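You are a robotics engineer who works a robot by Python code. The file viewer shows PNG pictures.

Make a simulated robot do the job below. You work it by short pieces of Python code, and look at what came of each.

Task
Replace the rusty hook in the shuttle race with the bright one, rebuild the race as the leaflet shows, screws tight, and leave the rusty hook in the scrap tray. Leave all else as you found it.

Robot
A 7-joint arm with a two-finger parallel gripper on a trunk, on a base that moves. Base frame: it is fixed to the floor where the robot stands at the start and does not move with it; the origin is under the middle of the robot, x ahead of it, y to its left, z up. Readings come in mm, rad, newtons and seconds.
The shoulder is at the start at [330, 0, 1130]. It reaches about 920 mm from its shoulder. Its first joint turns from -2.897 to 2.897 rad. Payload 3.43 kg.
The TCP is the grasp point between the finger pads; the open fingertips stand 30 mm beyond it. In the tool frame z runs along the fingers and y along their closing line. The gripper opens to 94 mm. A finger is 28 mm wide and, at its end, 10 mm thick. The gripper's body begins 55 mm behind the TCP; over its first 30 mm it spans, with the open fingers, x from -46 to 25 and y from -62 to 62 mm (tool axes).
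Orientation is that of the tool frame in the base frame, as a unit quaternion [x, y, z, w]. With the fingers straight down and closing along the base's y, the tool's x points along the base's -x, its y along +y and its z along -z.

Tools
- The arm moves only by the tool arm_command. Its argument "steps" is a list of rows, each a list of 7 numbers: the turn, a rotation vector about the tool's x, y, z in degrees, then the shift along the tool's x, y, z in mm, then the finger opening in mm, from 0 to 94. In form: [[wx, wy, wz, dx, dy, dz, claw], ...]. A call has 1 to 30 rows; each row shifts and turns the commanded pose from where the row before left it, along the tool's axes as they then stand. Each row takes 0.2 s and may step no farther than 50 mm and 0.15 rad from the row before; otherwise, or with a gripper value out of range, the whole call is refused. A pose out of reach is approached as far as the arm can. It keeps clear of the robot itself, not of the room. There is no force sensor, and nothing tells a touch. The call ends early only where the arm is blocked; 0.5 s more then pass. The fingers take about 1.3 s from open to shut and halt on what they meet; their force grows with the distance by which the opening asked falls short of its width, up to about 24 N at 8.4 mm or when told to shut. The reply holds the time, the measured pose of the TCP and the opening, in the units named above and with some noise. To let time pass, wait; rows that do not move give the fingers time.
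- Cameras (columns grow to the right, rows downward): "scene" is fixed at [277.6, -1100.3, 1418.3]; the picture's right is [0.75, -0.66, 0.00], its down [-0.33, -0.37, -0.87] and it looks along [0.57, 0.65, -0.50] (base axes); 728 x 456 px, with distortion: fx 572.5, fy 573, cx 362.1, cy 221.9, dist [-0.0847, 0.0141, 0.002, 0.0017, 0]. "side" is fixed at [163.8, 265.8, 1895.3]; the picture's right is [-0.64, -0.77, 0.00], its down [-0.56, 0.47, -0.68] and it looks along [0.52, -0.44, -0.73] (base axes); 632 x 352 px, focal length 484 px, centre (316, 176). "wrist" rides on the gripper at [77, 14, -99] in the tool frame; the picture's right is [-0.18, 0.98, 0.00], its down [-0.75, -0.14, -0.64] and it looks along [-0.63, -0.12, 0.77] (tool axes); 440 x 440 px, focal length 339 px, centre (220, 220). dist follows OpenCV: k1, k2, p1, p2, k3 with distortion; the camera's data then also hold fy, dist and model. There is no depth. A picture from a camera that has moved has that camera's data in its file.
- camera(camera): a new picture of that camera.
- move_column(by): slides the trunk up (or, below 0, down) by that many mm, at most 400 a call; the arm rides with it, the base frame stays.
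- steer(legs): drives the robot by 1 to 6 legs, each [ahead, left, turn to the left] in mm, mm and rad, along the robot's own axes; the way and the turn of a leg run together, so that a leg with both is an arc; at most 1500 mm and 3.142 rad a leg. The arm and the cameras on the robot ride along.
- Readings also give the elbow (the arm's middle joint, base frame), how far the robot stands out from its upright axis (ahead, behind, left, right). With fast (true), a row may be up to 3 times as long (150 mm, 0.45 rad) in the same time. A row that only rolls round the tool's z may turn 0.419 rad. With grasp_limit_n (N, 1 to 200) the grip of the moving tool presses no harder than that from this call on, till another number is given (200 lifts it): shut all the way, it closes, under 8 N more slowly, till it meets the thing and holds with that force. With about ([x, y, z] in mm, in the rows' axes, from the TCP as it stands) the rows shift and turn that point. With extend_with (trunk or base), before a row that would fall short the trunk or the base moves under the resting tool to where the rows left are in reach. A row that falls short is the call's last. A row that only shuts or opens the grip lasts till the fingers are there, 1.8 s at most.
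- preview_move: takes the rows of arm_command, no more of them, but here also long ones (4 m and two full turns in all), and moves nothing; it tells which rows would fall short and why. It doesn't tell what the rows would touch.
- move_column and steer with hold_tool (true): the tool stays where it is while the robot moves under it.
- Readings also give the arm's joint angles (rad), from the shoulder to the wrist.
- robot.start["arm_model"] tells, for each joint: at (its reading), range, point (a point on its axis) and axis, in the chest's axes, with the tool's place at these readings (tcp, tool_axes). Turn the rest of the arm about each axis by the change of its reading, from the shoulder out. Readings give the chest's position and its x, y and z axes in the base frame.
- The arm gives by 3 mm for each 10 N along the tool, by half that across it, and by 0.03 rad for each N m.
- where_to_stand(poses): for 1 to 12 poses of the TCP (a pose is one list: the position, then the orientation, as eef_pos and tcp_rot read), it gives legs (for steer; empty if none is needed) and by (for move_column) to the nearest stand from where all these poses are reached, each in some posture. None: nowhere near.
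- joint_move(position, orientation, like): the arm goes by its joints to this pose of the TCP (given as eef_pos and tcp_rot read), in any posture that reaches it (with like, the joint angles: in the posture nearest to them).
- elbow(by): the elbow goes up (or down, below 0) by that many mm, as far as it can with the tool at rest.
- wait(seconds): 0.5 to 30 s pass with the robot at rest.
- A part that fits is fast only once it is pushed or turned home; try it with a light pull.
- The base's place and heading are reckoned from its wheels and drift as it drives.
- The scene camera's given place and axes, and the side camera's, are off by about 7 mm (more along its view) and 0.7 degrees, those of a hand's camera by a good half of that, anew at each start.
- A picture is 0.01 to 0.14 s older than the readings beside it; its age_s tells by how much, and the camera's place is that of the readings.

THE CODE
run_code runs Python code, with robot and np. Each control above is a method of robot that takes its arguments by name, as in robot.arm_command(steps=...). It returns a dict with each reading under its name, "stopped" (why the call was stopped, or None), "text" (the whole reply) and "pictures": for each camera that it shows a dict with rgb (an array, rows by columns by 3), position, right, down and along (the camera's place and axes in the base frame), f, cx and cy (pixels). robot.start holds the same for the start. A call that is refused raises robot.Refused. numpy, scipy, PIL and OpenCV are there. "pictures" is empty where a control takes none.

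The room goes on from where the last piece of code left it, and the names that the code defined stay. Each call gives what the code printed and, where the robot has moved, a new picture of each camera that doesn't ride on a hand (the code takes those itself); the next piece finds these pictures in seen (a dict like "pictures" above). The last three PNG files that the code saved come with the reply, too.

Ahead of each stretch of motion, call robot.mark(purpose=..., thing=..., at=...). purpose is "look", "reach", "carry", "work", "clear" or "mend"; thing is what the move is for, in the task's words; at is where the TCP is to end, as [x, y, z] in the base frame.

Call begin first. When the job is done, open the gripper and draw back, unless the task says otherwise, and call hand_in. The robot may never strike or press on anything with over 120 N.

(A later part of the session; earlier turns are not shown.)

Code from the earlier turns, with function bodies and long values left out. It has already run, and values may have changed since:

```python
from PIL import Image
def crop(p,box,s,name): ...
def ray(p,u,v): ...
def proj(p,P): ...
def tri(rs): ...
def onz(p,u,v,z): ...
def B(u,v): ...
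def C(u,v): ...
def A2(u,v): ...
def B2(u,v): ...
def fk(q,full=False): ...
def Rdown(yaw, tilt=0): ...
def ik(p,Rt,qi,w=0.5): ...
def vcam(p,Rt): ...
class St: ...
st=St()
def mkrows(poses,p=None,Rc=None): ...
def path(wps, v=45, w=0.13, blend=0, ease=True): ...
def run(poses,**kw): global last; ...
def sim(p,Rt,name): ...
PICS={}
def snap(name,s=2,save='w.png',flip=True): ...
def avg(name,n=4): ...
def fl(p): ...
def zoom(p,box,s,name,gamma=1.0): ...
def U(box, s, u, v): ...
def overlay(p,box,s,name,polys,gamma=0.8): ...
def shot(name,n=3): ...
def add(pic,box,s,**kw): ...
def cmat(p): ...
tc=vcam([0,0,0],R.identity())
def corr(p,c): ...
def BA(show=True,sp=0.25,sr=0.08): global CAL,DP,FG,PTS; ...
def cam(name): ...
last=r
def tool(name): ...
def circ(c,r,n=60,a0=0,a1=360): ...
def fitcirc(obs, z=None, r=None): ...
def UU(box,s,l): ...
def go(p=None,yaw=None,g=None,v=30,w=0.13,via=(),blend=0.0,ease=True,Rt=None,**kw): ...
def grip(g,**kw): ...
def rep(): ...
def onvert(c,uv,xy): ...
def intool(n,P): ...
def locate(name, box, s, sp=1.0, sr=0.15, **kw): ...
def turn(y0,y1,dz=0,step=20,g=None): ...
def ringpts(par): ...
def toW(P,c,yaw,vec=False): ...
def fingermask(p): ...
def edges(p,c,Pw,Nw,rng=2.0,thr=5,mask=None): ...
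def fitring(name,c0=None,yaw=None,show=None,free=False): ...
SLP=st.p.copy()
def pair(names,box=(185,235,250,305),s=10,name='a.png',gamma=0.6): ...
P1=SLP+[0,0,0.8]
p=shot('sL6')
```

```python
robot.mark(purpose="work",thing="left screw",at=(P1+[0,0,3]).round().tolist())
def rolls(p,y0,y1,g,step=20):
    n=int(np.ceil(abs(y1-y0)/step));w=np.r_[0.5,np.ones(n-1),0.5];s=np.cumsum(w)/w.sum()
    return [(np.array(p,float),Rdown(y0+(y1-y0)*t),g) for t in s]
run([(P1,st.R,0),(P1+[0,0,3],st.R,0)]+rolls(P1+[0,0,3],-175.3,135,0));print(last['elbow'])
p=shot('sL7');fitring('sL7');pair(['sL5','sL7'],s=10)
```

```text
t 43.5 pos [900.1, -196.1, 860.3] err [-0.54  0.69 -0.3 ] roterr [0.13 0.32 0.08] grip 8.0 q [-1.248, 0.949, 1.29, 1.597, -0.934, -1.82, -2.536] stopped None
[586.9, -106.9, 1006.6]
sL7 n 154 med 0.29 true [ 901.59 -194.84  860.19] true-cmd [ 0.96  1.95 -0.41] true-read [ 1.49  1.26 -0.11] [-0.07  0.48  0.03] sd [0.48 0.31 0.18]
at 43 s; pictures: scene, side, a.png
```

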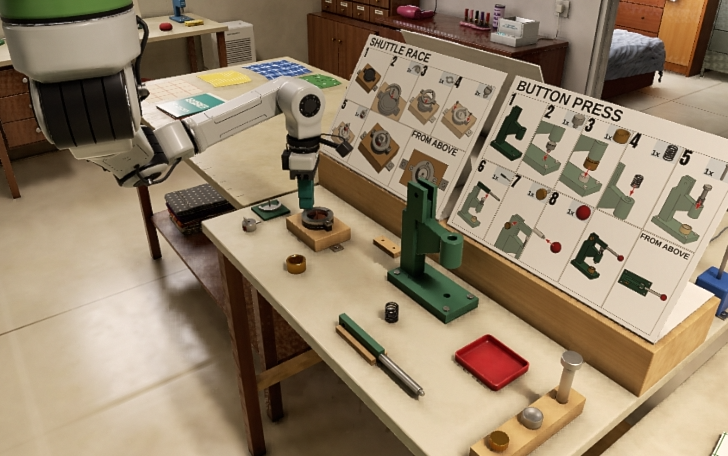

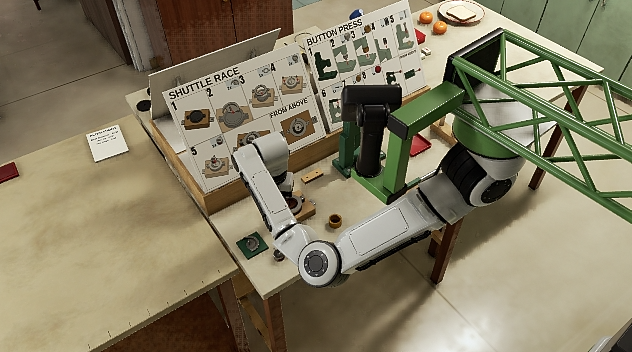

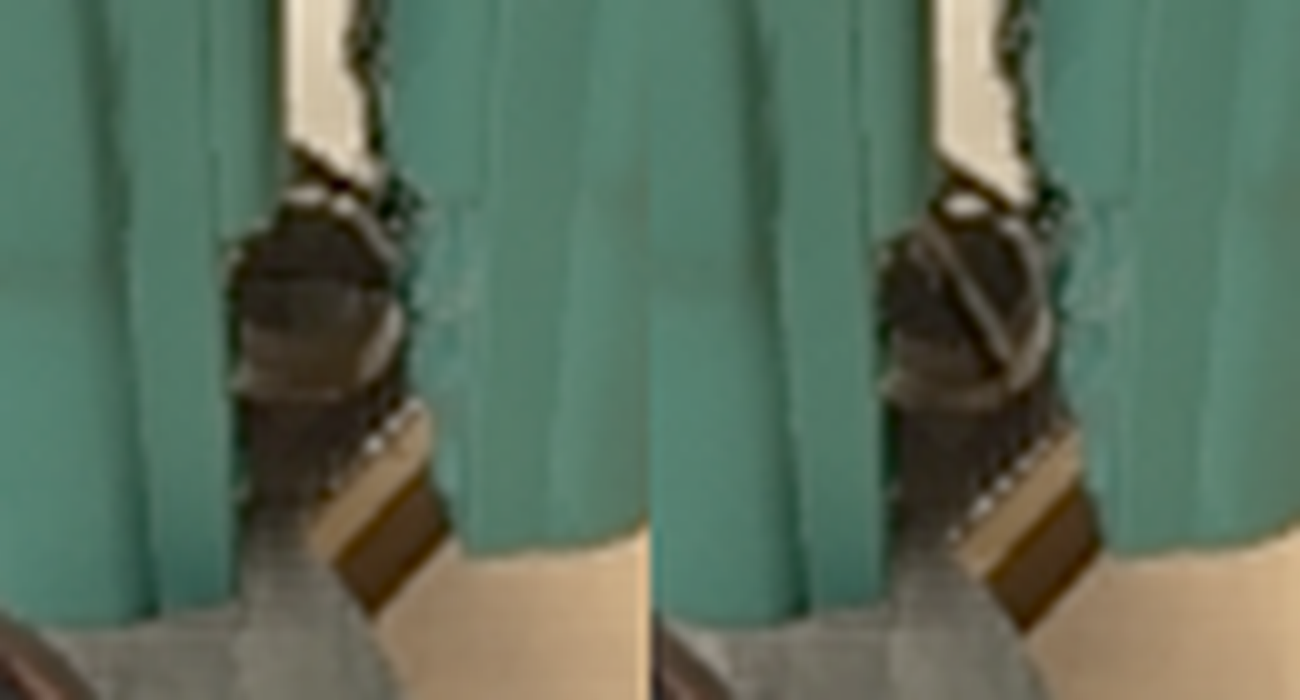

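```python
run([(st.p+[0,0,2.5],st.R,0)])
p=shot('sL8');fitring('sL8');pair(['sL7','sL8'],s=10)
```

```text
t 43.8 pos [900.1, -196.1, 860.3] err [-0.54  0.69 -2.8 ] roterr [ 0.09  0.21 -0.03] grip 8.0 q [-1.25, 0.948, 1.29, 1.599, -0.934, -1.82, -2.534] stopped None
sL8 n 133 med 0.21 true [ 902.15 -194.51  860.1 ] true-cmd [ 1.51  2.28 -3.  ] true-read [ 2.05  1.59 -0.2 ] [-0.55  0.98  0.17] sd [0.5  0.35 0.2 ]
at 44 s; pictures: scene, side, a.png
```

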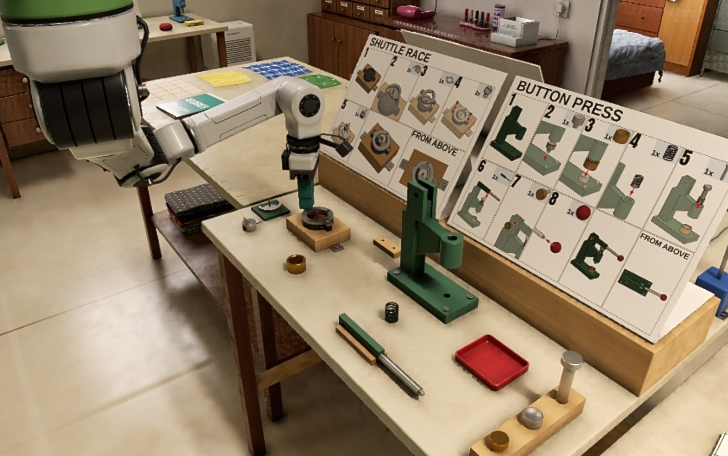

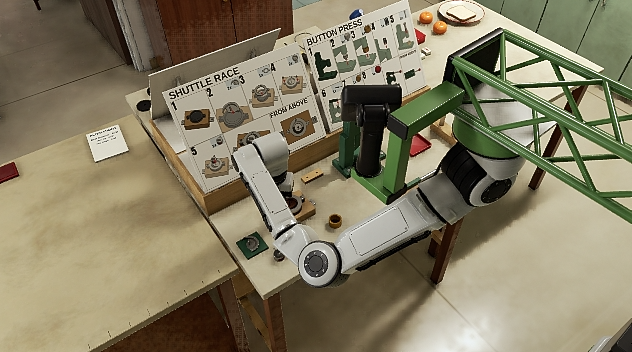

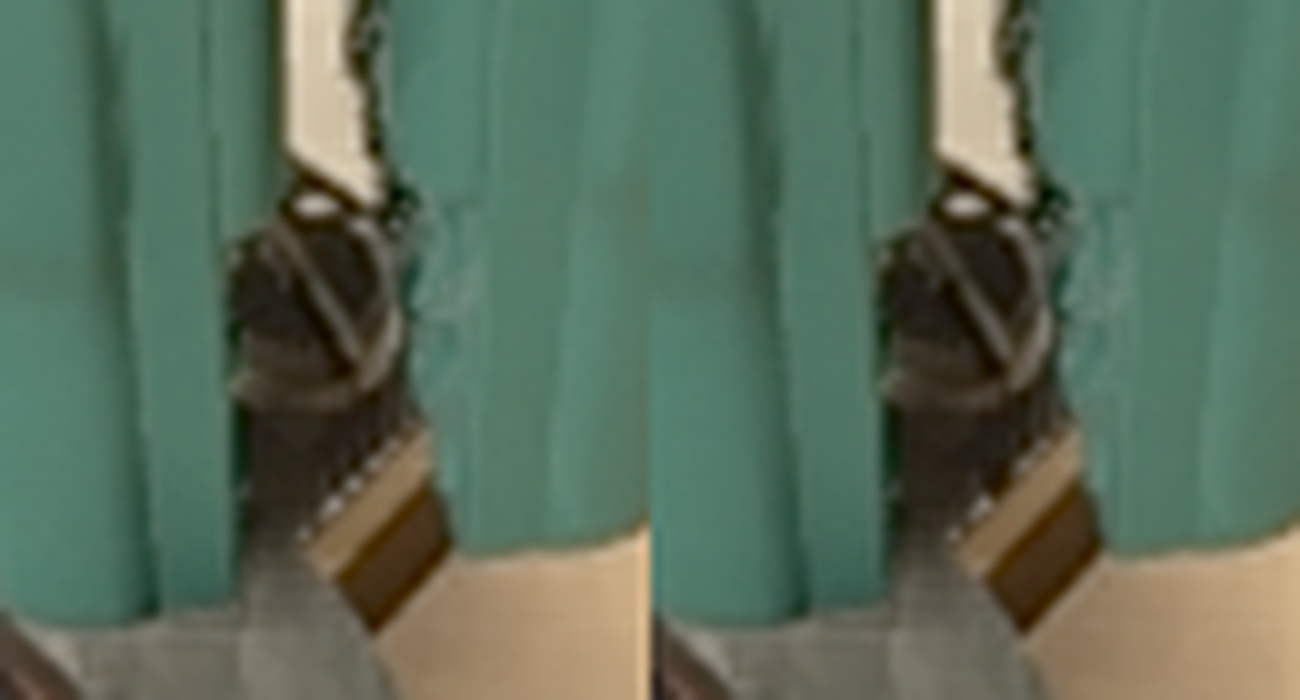

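```python
def unscrew_stroke(P,first=False,y0=-175.3,y1=135,bias=4.5):
    if not first: run([(P,st.R,0),(P,st.R,15)]+rolls(P,y1,y0,15,22))
    run([(P,st.R,0),(P+[0,0,bias],st.R,0)]+rolls(P+[0,0,bias],y0,y1,0));print(last['elbow'])
P1=SLP+[0,0,1.2]
robot.mark(purpose="work",thing="left screw",at=(P1+[0,0,4.5]).round().tolist())
unscrew_stroke(P1)
p=shot('sL9');fitring('sL9');pair(['sL7','sL9'],s=10)
```

```text
t 48.0 pos [902.1, -196.5, 860.0] err [1.46 0.29 2.  ] roterr [-0.11 -0.   -0.46] grip 14.8 q [-1.229, 1.401, 1.798, 1.564, -1.396, -1.346, 2.69] stopped None
t 52.6 pos [901.4, -196.0, 861.4] err [ 0.76  0.79 -1.1 ] roterr [0.26 0.02 0.18] grip 8.0 q [-1.257, 0.977, 1.325, 1.604, -0.962, -1.794, -2.56] stopped None
[588.2, -99.7, 1018.0]
sL9 n 160 med 0.29 true [ 901.3  -194.95  861.45] true-cmd [ 0.67  1.84 -1.05] true-read [-0.1   1.05  0.05] [0.28 0.13 0.28] sd [0.46 0.3  0.18]
at 53 s; pictures: scene, side, a.png
```

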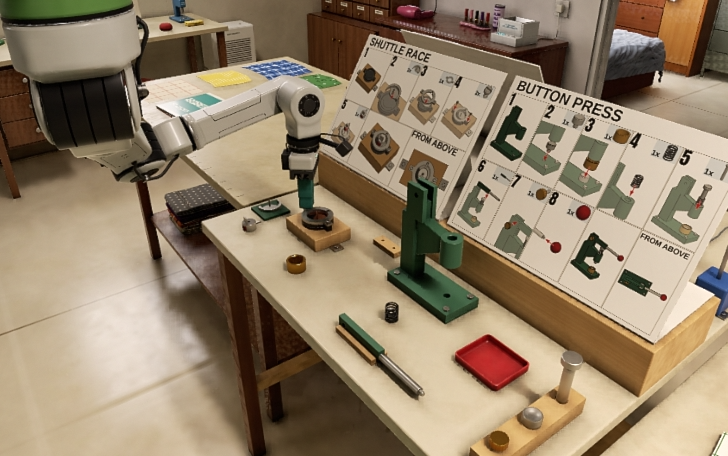

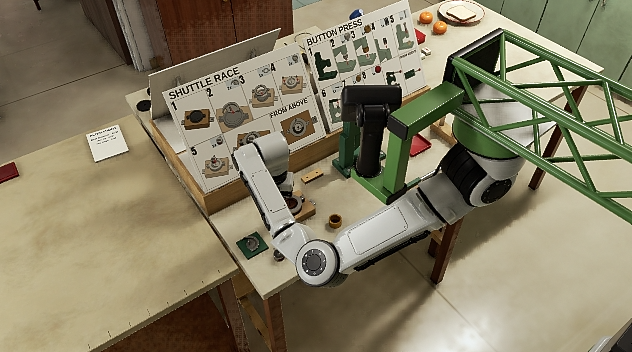

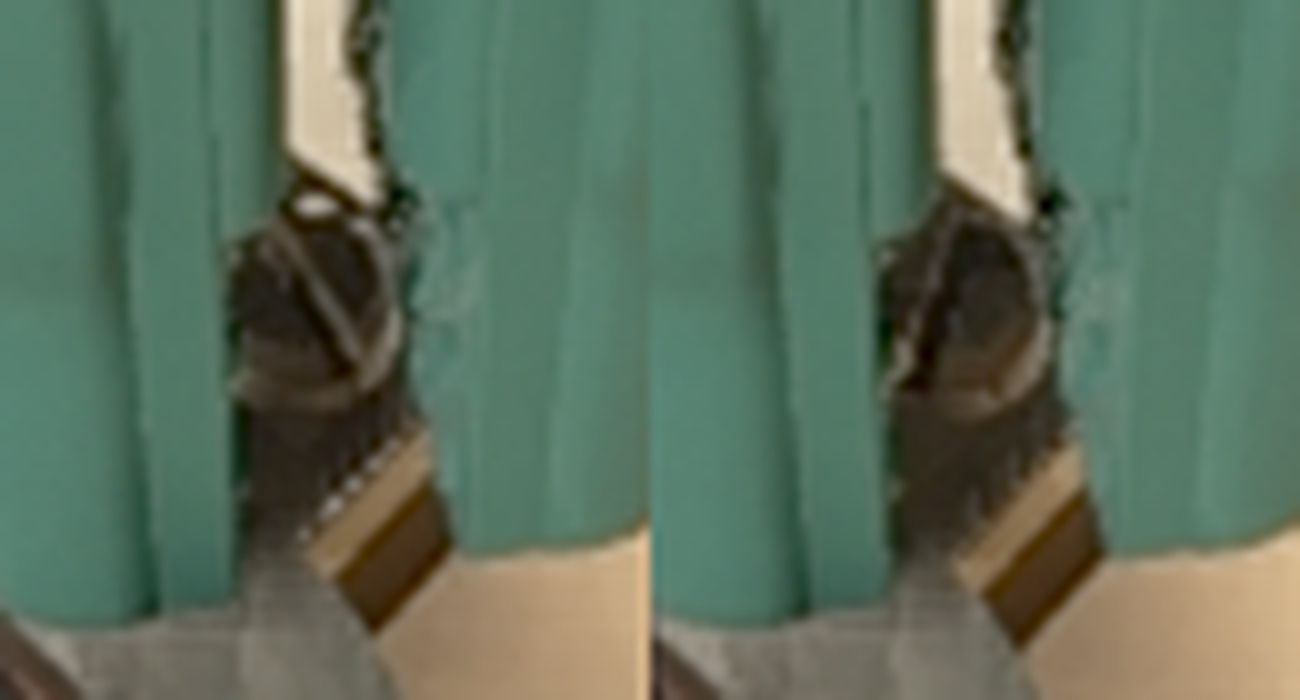

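```python
P1=SLP+[0,0,1.7]
robot.mark(purpose="work",thing="left screw",at=(P1+[0,0,5.5]).round().tolist())
unscrew_stroke(P1,bias=5.5)
p=shot('sL10');fitring('sL10');pair(['sL9','sL10'],s=10)
```

```text
t 56.9 pos [901.0, -196.5, 858.8] err [0.36 0.29 0.3 ] roterr [ 0.12 -0.11 -0.34] grip 14.9 q [-1.229, 1.41, 1.805, 1.566, -1.405, -1.337, 2.69] stopped None
t 61.5 pos [900.8, -195.4, 861.8] err [ 0.16  1.39 -2.2 ] roterr [ 0.36 -0.03 -0.03] grip 8.2 q [-1.26, 0.998, 1.346, 1.602, -0.986, -1.778, -2.569] stopped None
[588.5, -93.6, 1019.2]
sL10 n 162 med 0.26 true [ 902.06 -195.03  862.32] true-cmd [ 1.42  1.76 -1.68] true-read [1.26 0.37 0.52] [ 0.09  0.47 -0.46] sd [0.54 0.32 0.2 ]
at 61 s; pictures: scene, side, a.png
```

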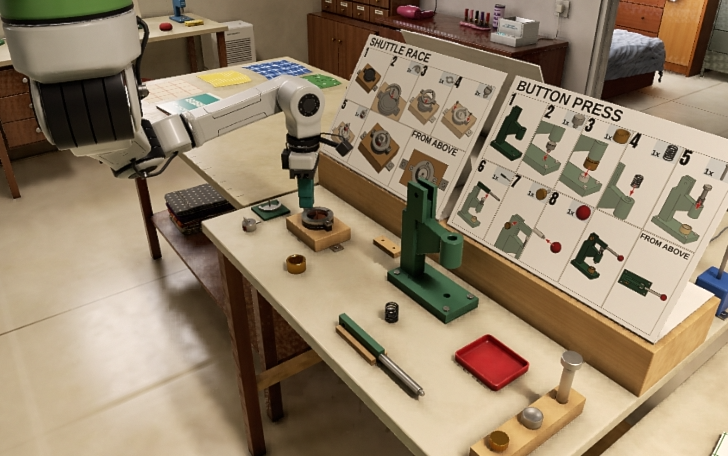

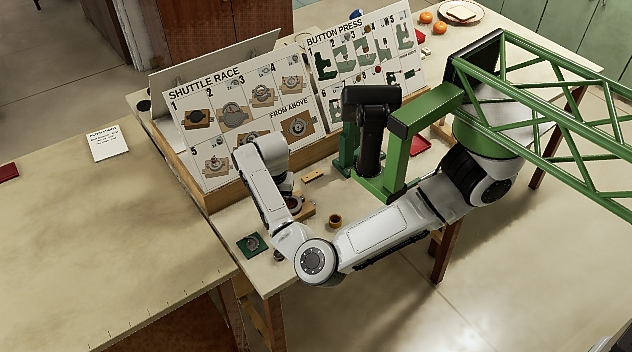

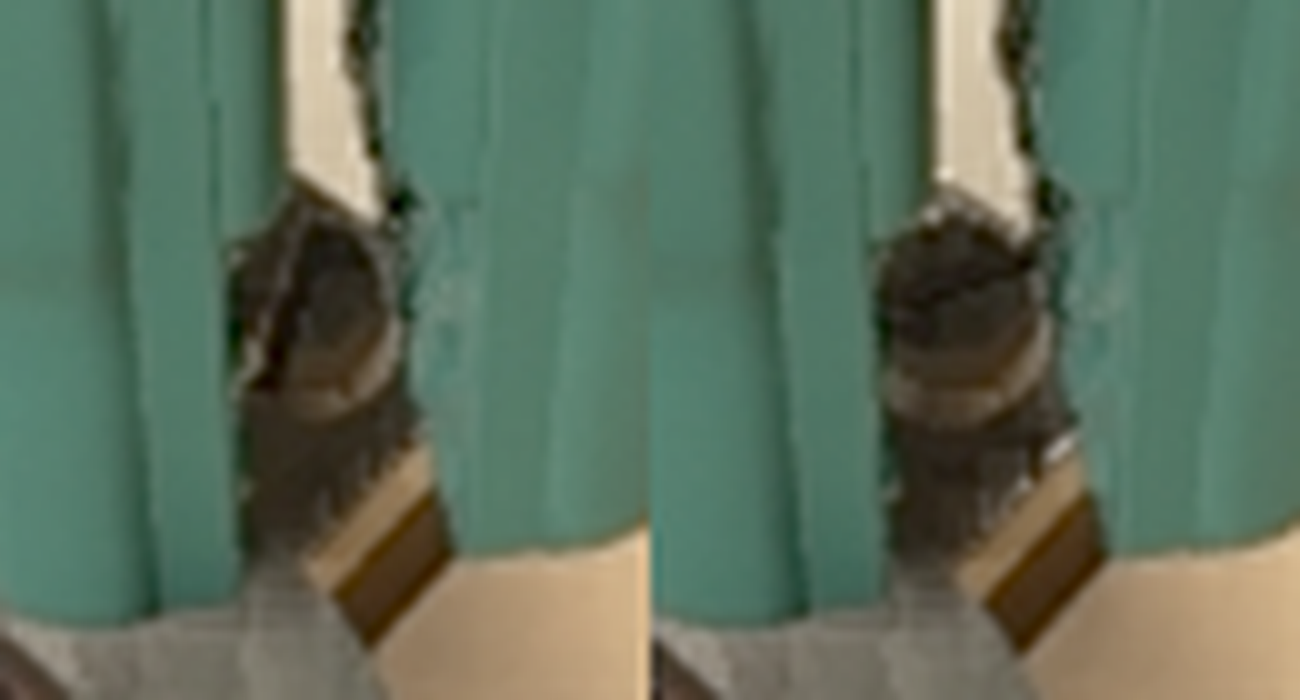

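```python
SLxy=np.array([901.66,-195.3])
pair(['sL4','sL7','sL9','sL10'],box=(198,248,234,288),s=10,gamma=0.5)
for n in ['sL3','sL4','sL7','sL9','sL10']:
    c=cam(n);tp,tR=tool(n)
    print(n,tp,[((440-proj(c,[*SLxy,z]))[0]-[198,248])*10 for z in (832.2,834.2,836.2)])
crop(seen['scene'],(285,180,345,240),12,'b.png')
```

```text
sL3 [ 901.56 -195.16  858.83] [array([163.64, 131.49]), array([163.03, 105.7 ]), array([162.41,  79.36])]
sL4 [ 901.59 -195.1   859.25] [array([164.28, 138.  ]), array([163.76, 112.37]), array([163.23,  86.19])]
sL7 [ 901.59 -194.84  860.19] [array([165.74, 155.84]), array([164.9 , 130.35]), array([164.05, 104.33])]
sL9 [ 901.3  -194.95  861.45] [array([167.35, 173.99]), array([166.93, 148.79]), array([166.5 , 123.06])]
sL10 [ 902.06 -195.03  862.32] [array([159.27, 175.57]), array([158.46, 150.54]), array([157.64, 124.97])]
at 61 s; pictures: a.png, b.png
```

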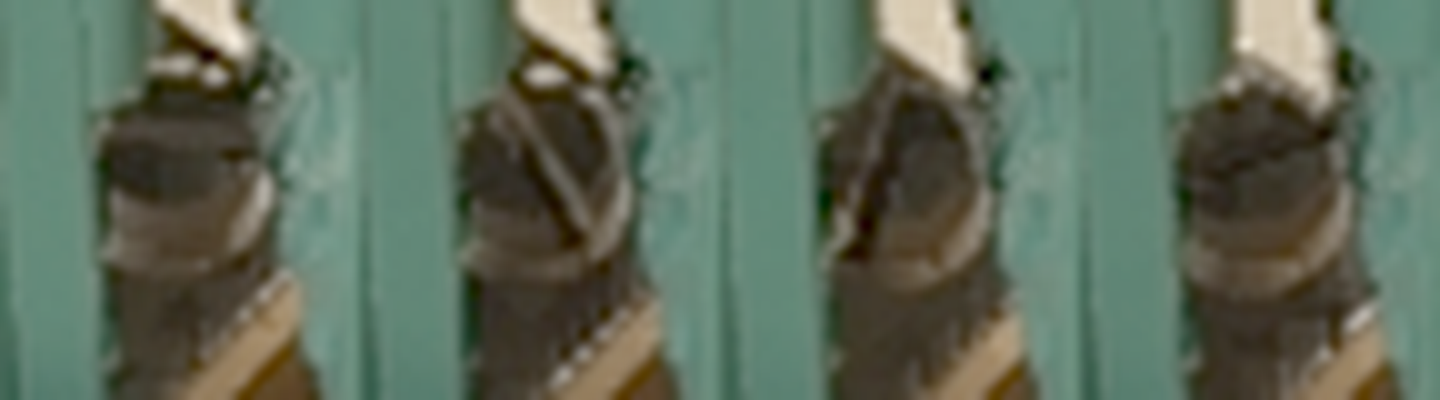

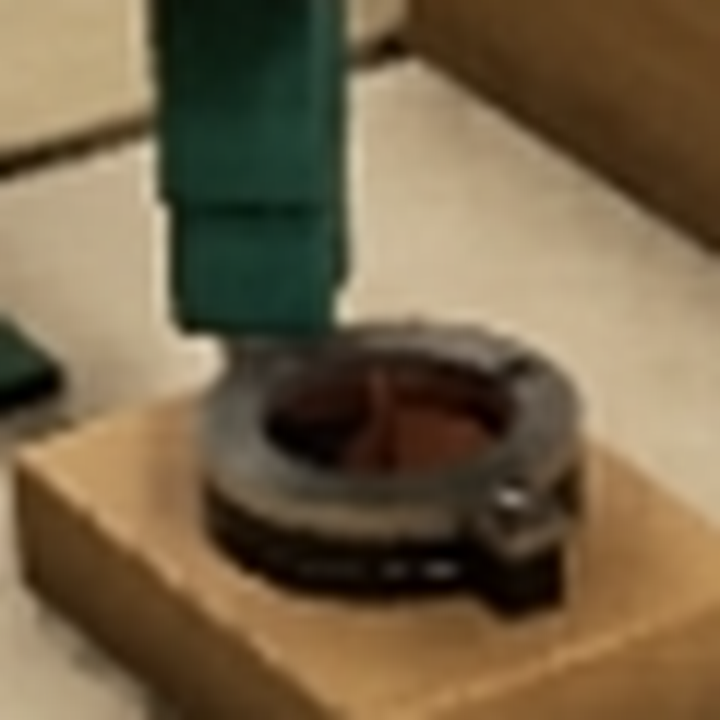

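```python
def unscrew_stroke(P,first=False,y0=-175.3,y1=135,bias=1.5,pull=5):
    if not first: run([(P,st.R,0),(P,st.R,15)]+rolls(P,y1,y0,15,22))
    run([(P,st.R,0),(P+[0,0,bias],st.R,0)]+rolls(P+[0,0,bias],y0,y1,0)+[(P+[0,0,pull],Rdown(y1),0)]);print(last['elbow'])
P1=SLP+[0,0,1.7]
robot.mark(purpose="work",thing="left screw",at=(P1+[0,0,5]).round().tolist())
unscrew_stroke(P1)
p=shot('sL11');fitring('sL11');pair(['sL4','sL10','sL11'],box=(192,242,240,298),s=9,gamma=0.5)
```

```text
t 65.6 pos [900.7, -197.7, 859.6] err [ 0.06 -0.91  1.1 ] roterr [ 0.24 -0.22 -0.69] grip 14.9 q [-1.225, 1.419, 1.82, 1.567, -1.41, -1.321, 2.686] stopped None
t 70.4 pos [900.3, -196.0, 860.1] err [-0.34  0.79 -3.4 ] roterr [ 0.26  0.02 -0.39] grip 7.8 q [-1.264, 0.998, 1.356, 1.597, -0.99, -1.765, -2.564] stopped None
[588.2, -94.5, 1022.6]
sL11 n 156 med 0.3 true [ 901.23 -194.56  859.78] true-cmd [ 0.59  2.23 -3.72] true-read [ 0.93  1.44 -0.32] [-0.1   0.29 -0.15] sd [0.56 0.32 0.2 ]
at 70 s; pictures: scene, side, a.png
```

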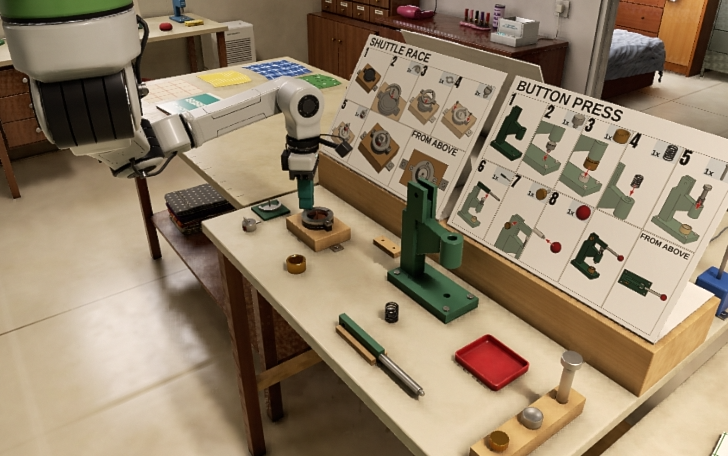

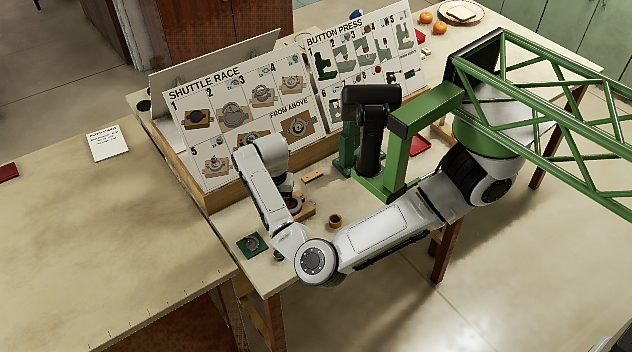

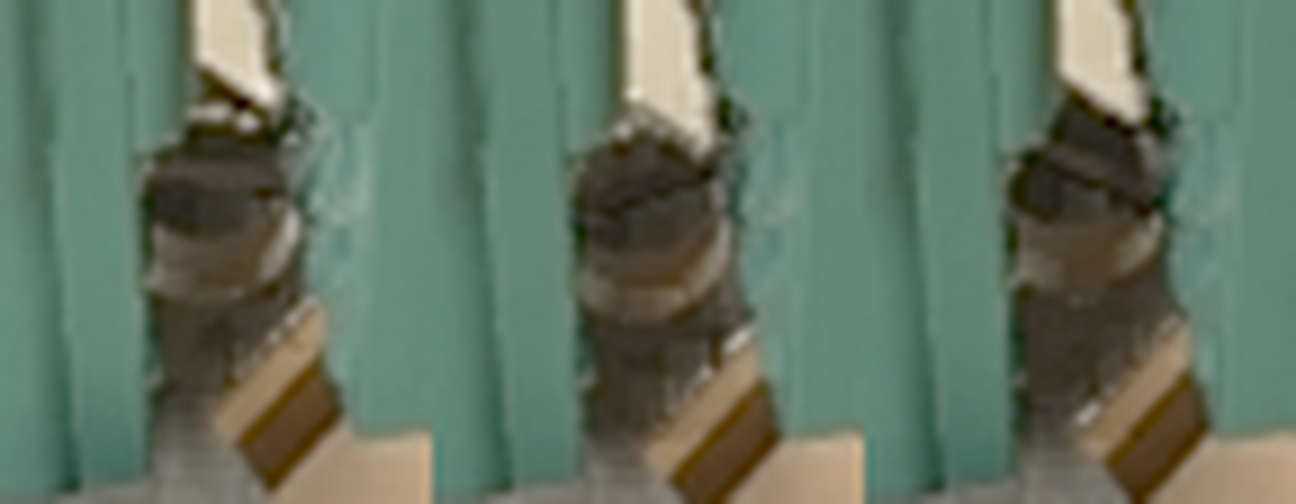

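```python
ims=[]
box=(198,245,236,285);s=12
for n in ['sL3','sL6','sL4','sL7','sL9','sL10','sL11']:
    c=cam(n)
    overlay(c,box,s,'t.png',[(circ([*SLxy,z],4.7,a0=PICS[n]['cR'].as_euler('zyx',degrees=True)[0]*0+0,a1=360),col) for z,col in ((827.55,(255,0,0)),(829.55,(0,255,0)),(831.55,(0,128,255)))],0.5)
    ims.append(np.array(Image.open('t.png')))
ims.append(ims[0]*0)
Image.fromarray(np.vstack([np.hstack(ims[:4]),np.hstack(ims[4:])])).save('a.png')
import os;os.remove('t.png')
```

```text
at 70 s; pictures: a.png
```

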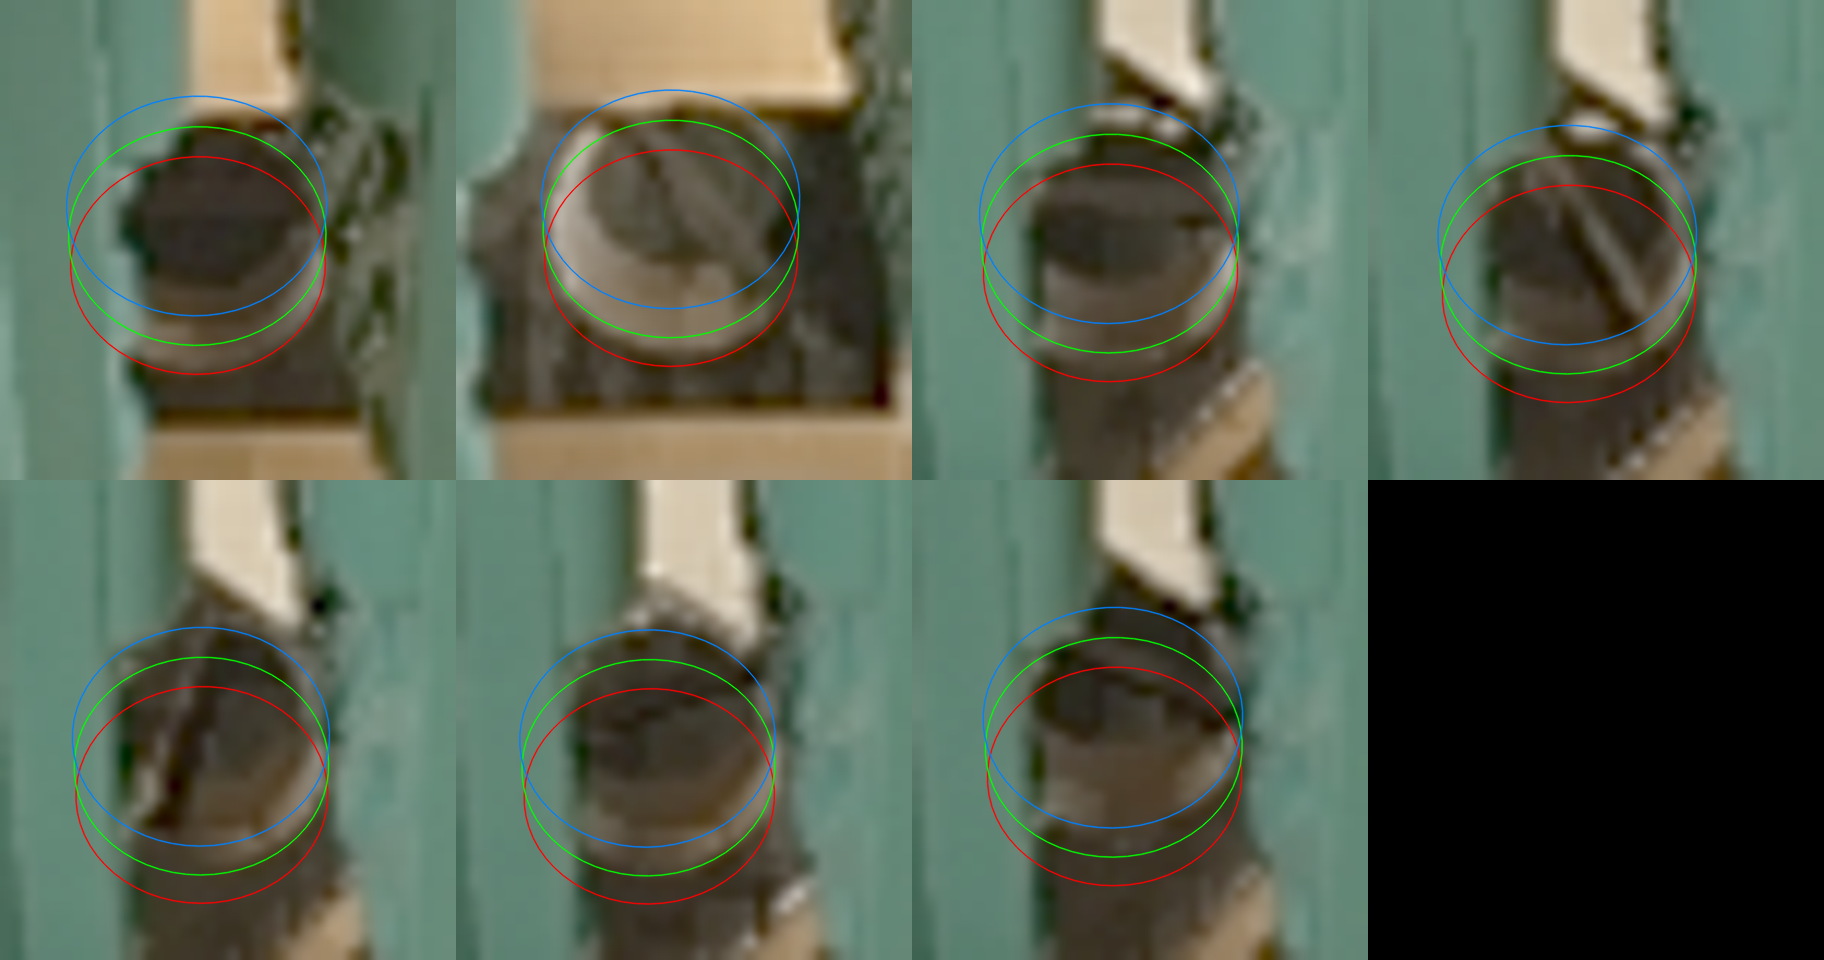

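```python
P1=np.array([900.4,-196.3,858.8])
robot.mark(purpose="work",thing="left screw",at=(P1+[0,0,5]).round().tolist())
unscrew_stroke(P1,bias=3.5,pull=5.5)
p=shot('sL12');fitring('sL12')
def heights(names,xy,zs=(827.55,829.55,831.55,833.55)):
    ims=[]
    for n in names:
        overlay(cam(n),(195,240,240,295),11,'t.png',[(circ([*xy,z],4.7),col) for z,col in zip(zs,((255,0,0),(0,255,0),(0,128,255),(255,255,0)))],0.5);ims.append(np.array(Image.open('t.png')))
    os.remove('t.png');Image.fromarray(np.hstack(ims)).save('a.png')
heights(['sL11','sL12'],SLxy)
```

```text
t 75.0 pos [900.6, -196.3, 860.3] err [0.2 0.  1.5] roterr [ 0.35 -0.1  -0.46] grip 14.6 q [-1.225, 1.414, 1.815, 1.562, -1.407, -1.328, 2.69] stopped None
t 79.8 pos [900.2, -197.3, 865.2] err [-0.2 -1.   0.9] roterr [-0.   -0.   -0.43] grip 8.0 q [-1.265, 1.033, 1.384, 1.6, -1.028, -1.747, -2.583] stopped None
[587.9, -87.1, 1031.9]
sL12 n 161 med 0.25 true [ 901.36 -195.19  864.64] true-cmd [0.96 1.11 0.34] true-read [ 1.16  2.11 -0.56] [-0.48  0.78 -0.57] sd [0.55 0.33 0.2 ]
at 80 s; pictures: scene, side, a.png
```

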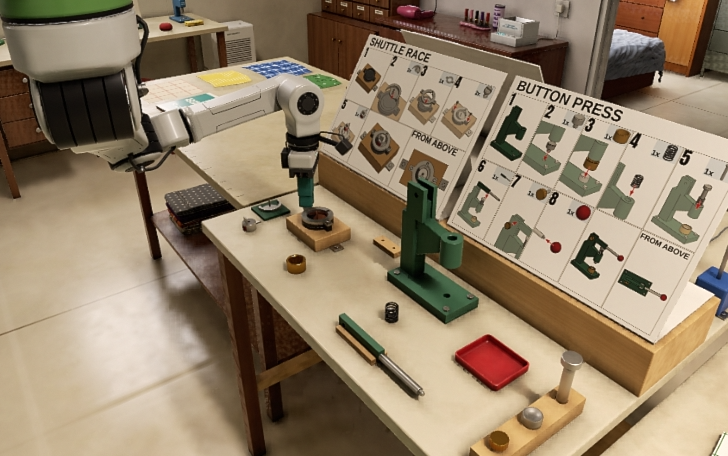

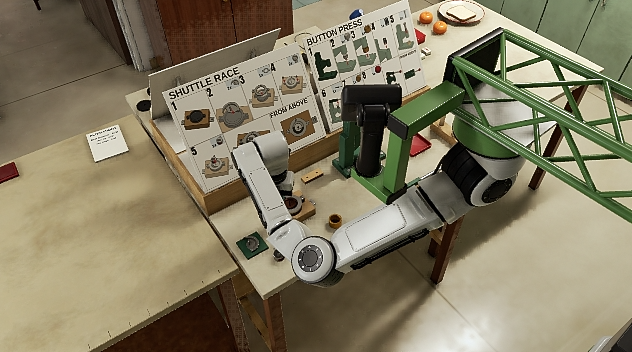

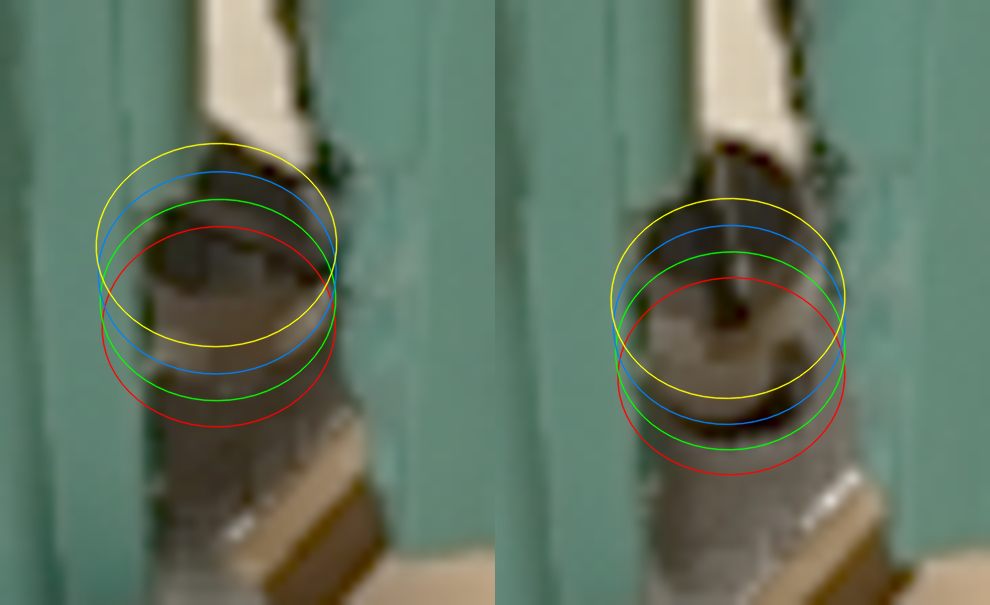

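```python
robot.mark(purpose="carry",thing="left screw",at=[900,-196,888])
P=st.p.copy()
run([(P+[0,0,z],st.R,0) for z in (2.5,7,14,21,24)])
p=shot('sL13');fitring('sL13');zoom(p,(170,230,270,340),9,'a.png',0.6)
crop(robot.camera(camera='scene')['pictures']['scene'],(285,175,345,235),14,'b.png')
```

```text
t 81.2 pos [901.1, -196.1, 889.2] err [0.7 0.2 0.9] roterr [ 0.04  0.11 -0.54] grip 8.0 q [-1.255, 1.059, 1.347, 1.62, -1.056, -1.789, -2.594] stopped None
sL13 n 169 med 0.22 true [ 901.73 -195.08  890.02] true-cmd [1.33 1.22 1.72] true-read [0.63 1.02 0.82] [ 0.02  0.05 -0.78] sd [0.41 0.38 0.17]
at 81 s; pictures: scene, side, a.png, b.png
```

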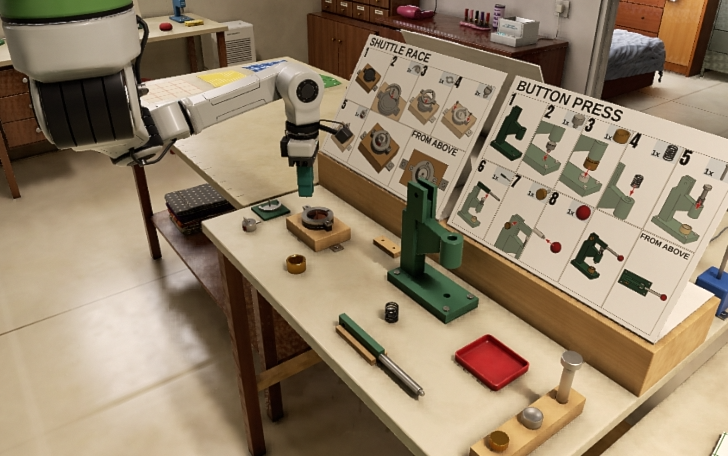

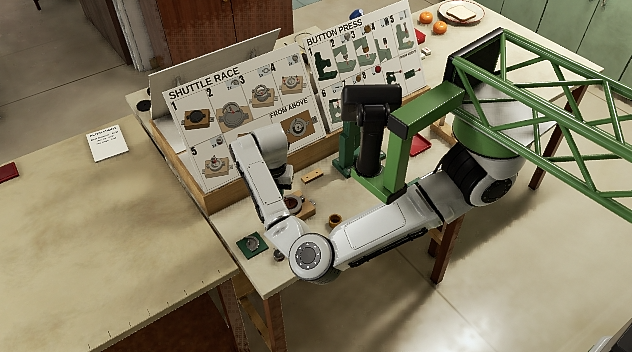

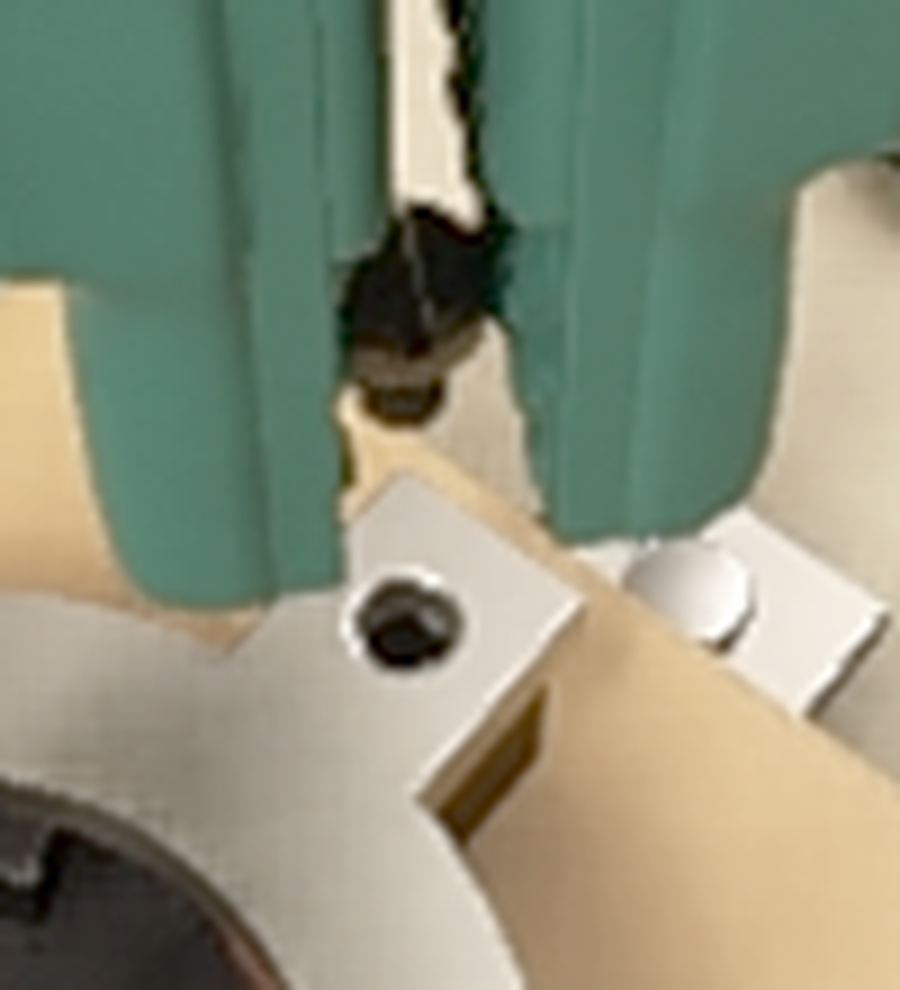

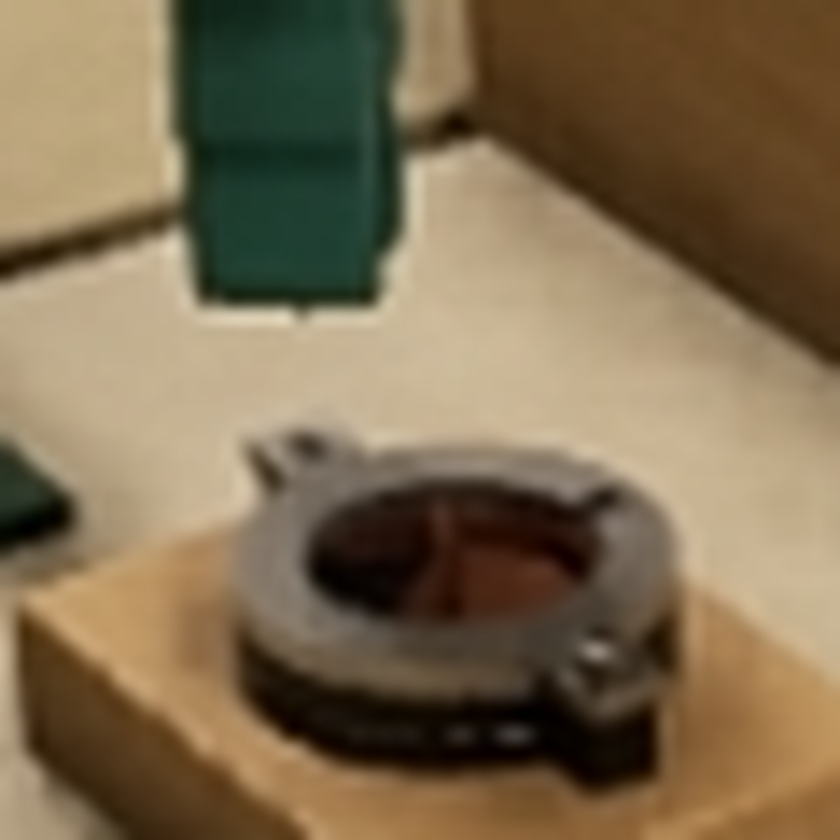

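```python
T=corr(tc,CAL)
def zt(P,box=(170,230),s=9): return ((440-proj(T,P))-box)*s
for z in [29,30,31,32]:
    uv=zt(circ([0,0,z],4.7));print('head',z,uv[uv[:,1].argmax()],uv[:,0].min(),uv[:,0].max())
for z in [36,37,38,39,40]:
    uv=zt(circ([0,0,z],2.4));print('tip',z,uv[uv[:,1].argmax()],uv[:,0].min(),uv[:,0].max())
print('ear hole',onz(cam('sL13'),*U((170,230),9,409,623),827.55))
H1=np.array([973.4,-361.4,790.9]);H2=np.array([970.0,-397.4,791.0])
tgt=H1+[-0.8,-1,49]
robot.mark(purpose="carry",thing="left screw",at=(H1+[0,0,30]).round().tolist())
ps=path([((935,-290,895),Rdown(50),0),(tgt+[-3,4,30],Rdown(-2),0),(tgt,Rdown(-5.3),0)],v=30,w=0.145,blend=0.6)
print(len(ps),robot.preview_move(steps=mkrows(ps))['text'])
run(ps);print(last['elbow'])
p=shot('h1');zoom(p,(150,215,300,345),8,'a.png',0.8)
crop(robot.camera(camera='scene')['pictures']['scene'],(340,130,460,280),6,'b.png')
```

```text
head 29 [396.89 388.11] 304.7862066166008 498.0078553548678
head 30 [397.13 399.03] 305.4949722492412 497.7240609616103
head 31 [397.37 409.83] 306.19649172920344 497.4431656624023
head 32 [397.61 420.53] 306.8908756142382 497.1651252595668
tip 36 [400.67 421.6 ] 355.25734725775163 450.45752018616884
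tip 37 [400.88 431.86] 355.69099191531996 450.419226099175
tip 38 [401.08 442.03] 356.1203582050323 450.38130967579104
tip 39 [401.29 452.09] 356.54550913208624 450.3437653565451
tip 40 [401.49 462.05] 356.9665064705995 450.30658769055174
ear hole [ 901.72 -194.97  827.55]
19 every row is in reach
t 85.5 pos [972.8, -362.9, 837.8] err [ 0.2 -0.5 -2.1] roterr [-0.13 -0.22 -0.54] grip 8.0 q [-0.836, 1.204, 1.595, 1.412, -1.21, -1.487, -0.497] stopped None
[714.7, -154.7, 1081.9]
at 85 s; pictures: scene, side, a.png, b.png
```

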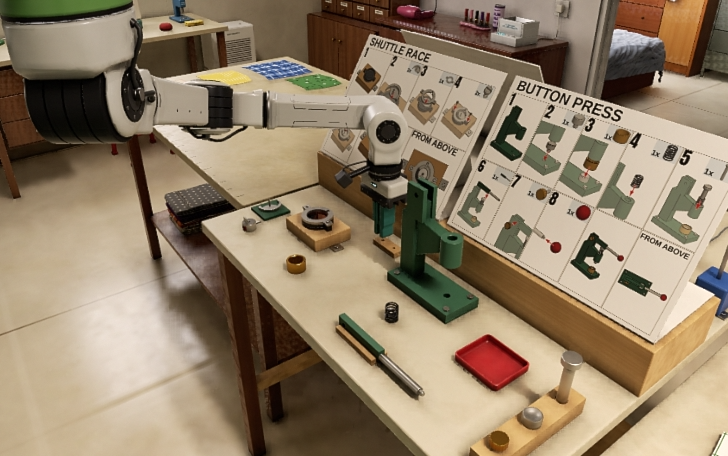

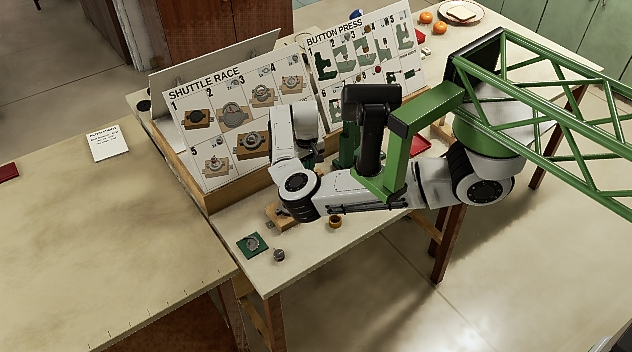

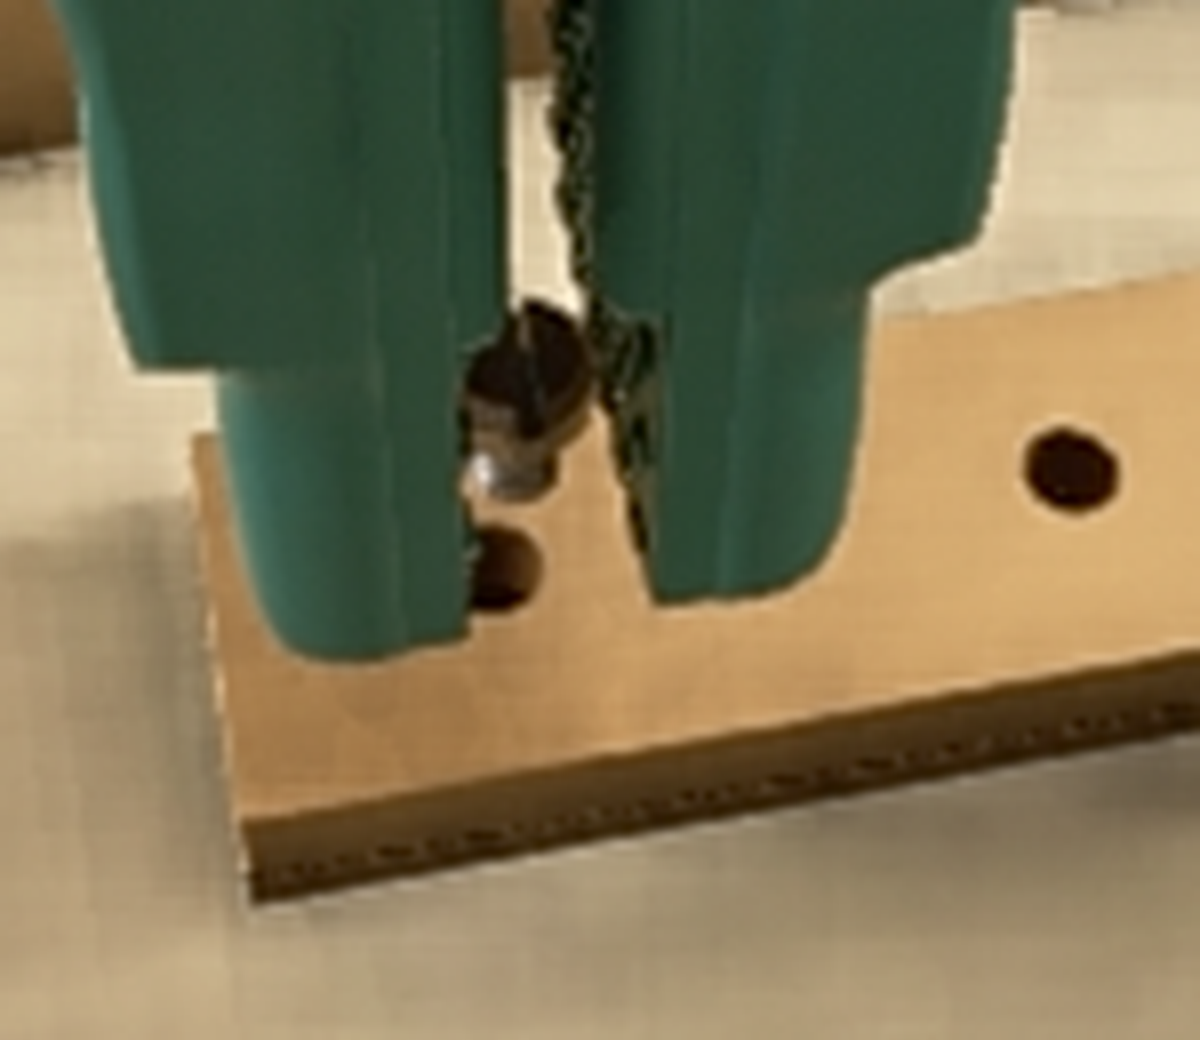

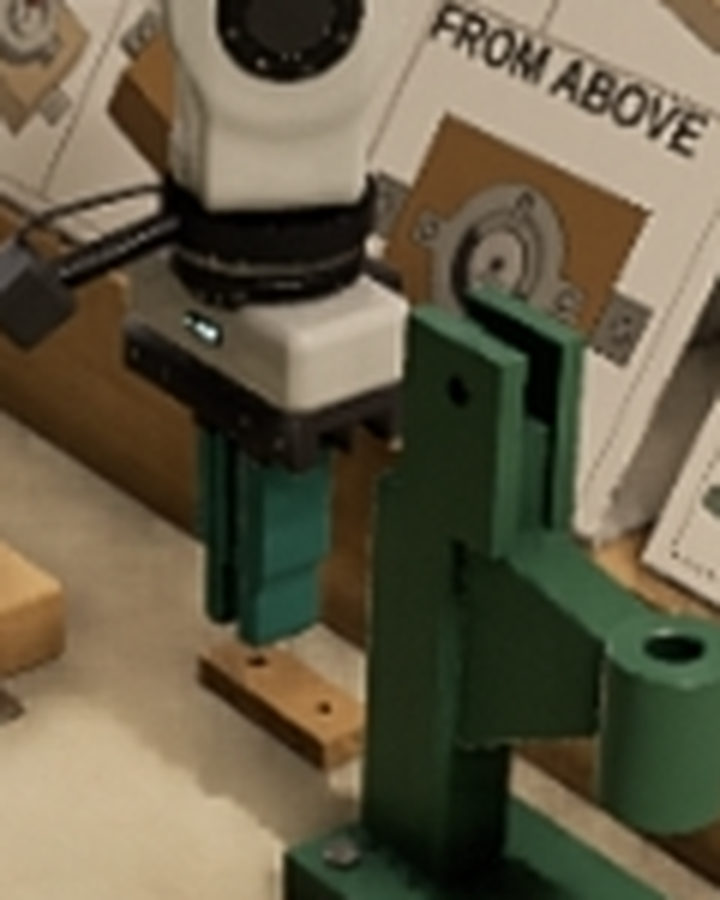

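```python
def blob(name,uv,r=8,dark=True):
    g=PICS[name]['rgb'].astype(float).mean(2);u,v=uv;Y,X=np.mgrid[0:440,0:440]+0.5;m=(X-u)**2+(Y-v)**2<r*r
    bg=np.median(g[m&((X-u)**2+(Y-v)**2>(r-1.5)**2)]);lo=np.percentile(g[m],8);w=np.clip((bg*0.92-g)/(bg*0.92-(lo+0.45*(bg-lo))),0,1)*m
    return np.array([(w*X).sum(),(w*Y).sum()])/w.sum(),np.sqrt(w.sum()/np.pi)
hv={}
for n,box,s,a,b,r in [('leaf',(0,0),2.5,(289,1092),(374,1081),5),('r2',(0,0),2.5,(210,533),(217,457),6),('case_up',(0,130),3,(234,256),(244,162),6)]:
    hv[n]=[blob(n,U(box,s,*a),r)[0],blob(n,U(box,s,*b),r)[0]];print(n,hv[n],U(box,s,*a),U(box,s,*b))
for z in [790,791,792]:
    for n in ['r2','case_up']:
        a,b=[onz(cam(n),*uv,z) for uv in hv[n]];print(z,n,a,b,np.linalg.norm(a-b))
b2,rr=blob('h1',U((150,215),8,1071,470),9);b1=np.array(U((150,215),8,495,568));print(b2,rr,U((150,215),8,1071,470))
for z in [45,46,47,48,49]:
    a,b=onz(T,*b1,z),onz(T,*b2,z);print(z,a,b,np.linalg.norm(a-b),np.linalg.norm(onz(T,*U((150,215),8,1024,474),z)-onz(T,*U((150,215),8,1119,466),z)))
print(tool('h1')[0],[onz(cam('h1'),*b,791) for b in (b1,b2)])
print('r2 corners',[onz(cam('r2'),*U((0,0),2.5,*a),791) for a in [(165,580),(249,570)]],[onz(cam('case_up'),*U((0,130),3,*a),791) for a in [(179,311),(282,298),(291,122),(205,129)]])
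print('h1 corners',[onz(cam('h1'),*U((150,215),8,*a),791) for a in [(241,822),(191,437)]])
```

```text
leaf [array([324.64,   3.  ]), array([290.65,   7.3 ])] (324.4, 3.1999999999999886) (290.4, 7.600000000000023)
r2 [array([355.87, 226.78]), array([353.26, 257.11])] (356.0, 226.8) (353.2, 257.2)
case_up [array([361.83, 224.69]), array([358.5 , 255.45])] (362.0, 224.66666666666669) (358.6666666666667, 256.0)
790 r2 [ 973.44 -362.35  790.  ] [ 970.42 -398.95  790.  ] 36.720694817738
790 case_up [ 973.25 -361.32  790.  ] [ 970.11 -397.44  790.  ] 36.25845074155202
791 r2 [ 973.16 -361.36  791.  ] [ 970.16 -397.78  791.  ] 36.54607210619758
791 case_up [ 972.95 -360.34  791.  ] [ 969.82 -396.29  791.  ] 36.08378844701536
792 r2 [ 972.89 -360.37  792.  ] [ 969.9  -396.62  792.  ] 36.37144939465709
792 case_up [ 972.66 -359.36  792.  ] [ 969.54 -395.13  792.  ] 35.90912615247887
[156.14 166.1 ] 5.861062924771594 (156.125, 166.25)
45 [ 1.74  1.76 45.  ] [  1.37 -33.52  45.  ] 35.282661139323466 5.833627757119631
46 [ 1.19  1.69 46.  ] [  0.81 -33.84  46.  ] 35.53122650417229 5.874725502159754
47 [ 0.64  1.62 47.  ] [  0.26 -34.16  47.  ] 35.77979186902111 5.915823247199865
48 [ 0.09  1.54 48.  ] [ -0.29 -34.48  48.  ] 36.02835723386994 5.956920992239984
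49 [-0.46  1.47 49.  ] [ -0.85 -34.81  49.  ] 36.27692259871876 5.998018737280097
[ 971.39 -363.7   839.34] [array([ 971.86, -362.29,  791.  ]), array([ 968.56, -398.26,  791.  ])]
r2 corners [array([ 987.24, -344.92,  791.  ]), array([ 961.73, -342.05,  791.  ])] [array([ 986.83, -344.8 ,  791.  ]), array([ 961.23, -342.13,  791.  ]), array([ 956.02, -411.19,  791.  ]), array([ 981.01, -414.84,  791.  ])]
h1 corners [array([ 960.26, -344.33,  791.  ]), array([ 985.95, -346.47,  791.  ])]
at 85 s; pictures: none, as the robot has not moved
```

```python
tgt=st.p+st.R.apply([-0.25,1.5,9.0])
run([(tgt+[0,0,4],st.R,0),(tgt,st.R,0)])
p=shot('h2');zoom(p,(150,215,300,345),8,'a.png',0.8)
b2,rr=blob('h2',U((150,215),8,1095,400),10);print(b2,rr)
```

```text
t 86.4 pos [972.1, -362.0, 830.0] err [-0.89 -1.07 -0.9 ] roterr [-0.13 -0.22 -0.43] grip 8.0 q [-0.836, 1.19, 1.6, 1.398, -1.199, -1.475, -0.489] stopped None
[150.49 176.26] 6.095754187767263
at 86 s; pictures: scene, side, a.png
```

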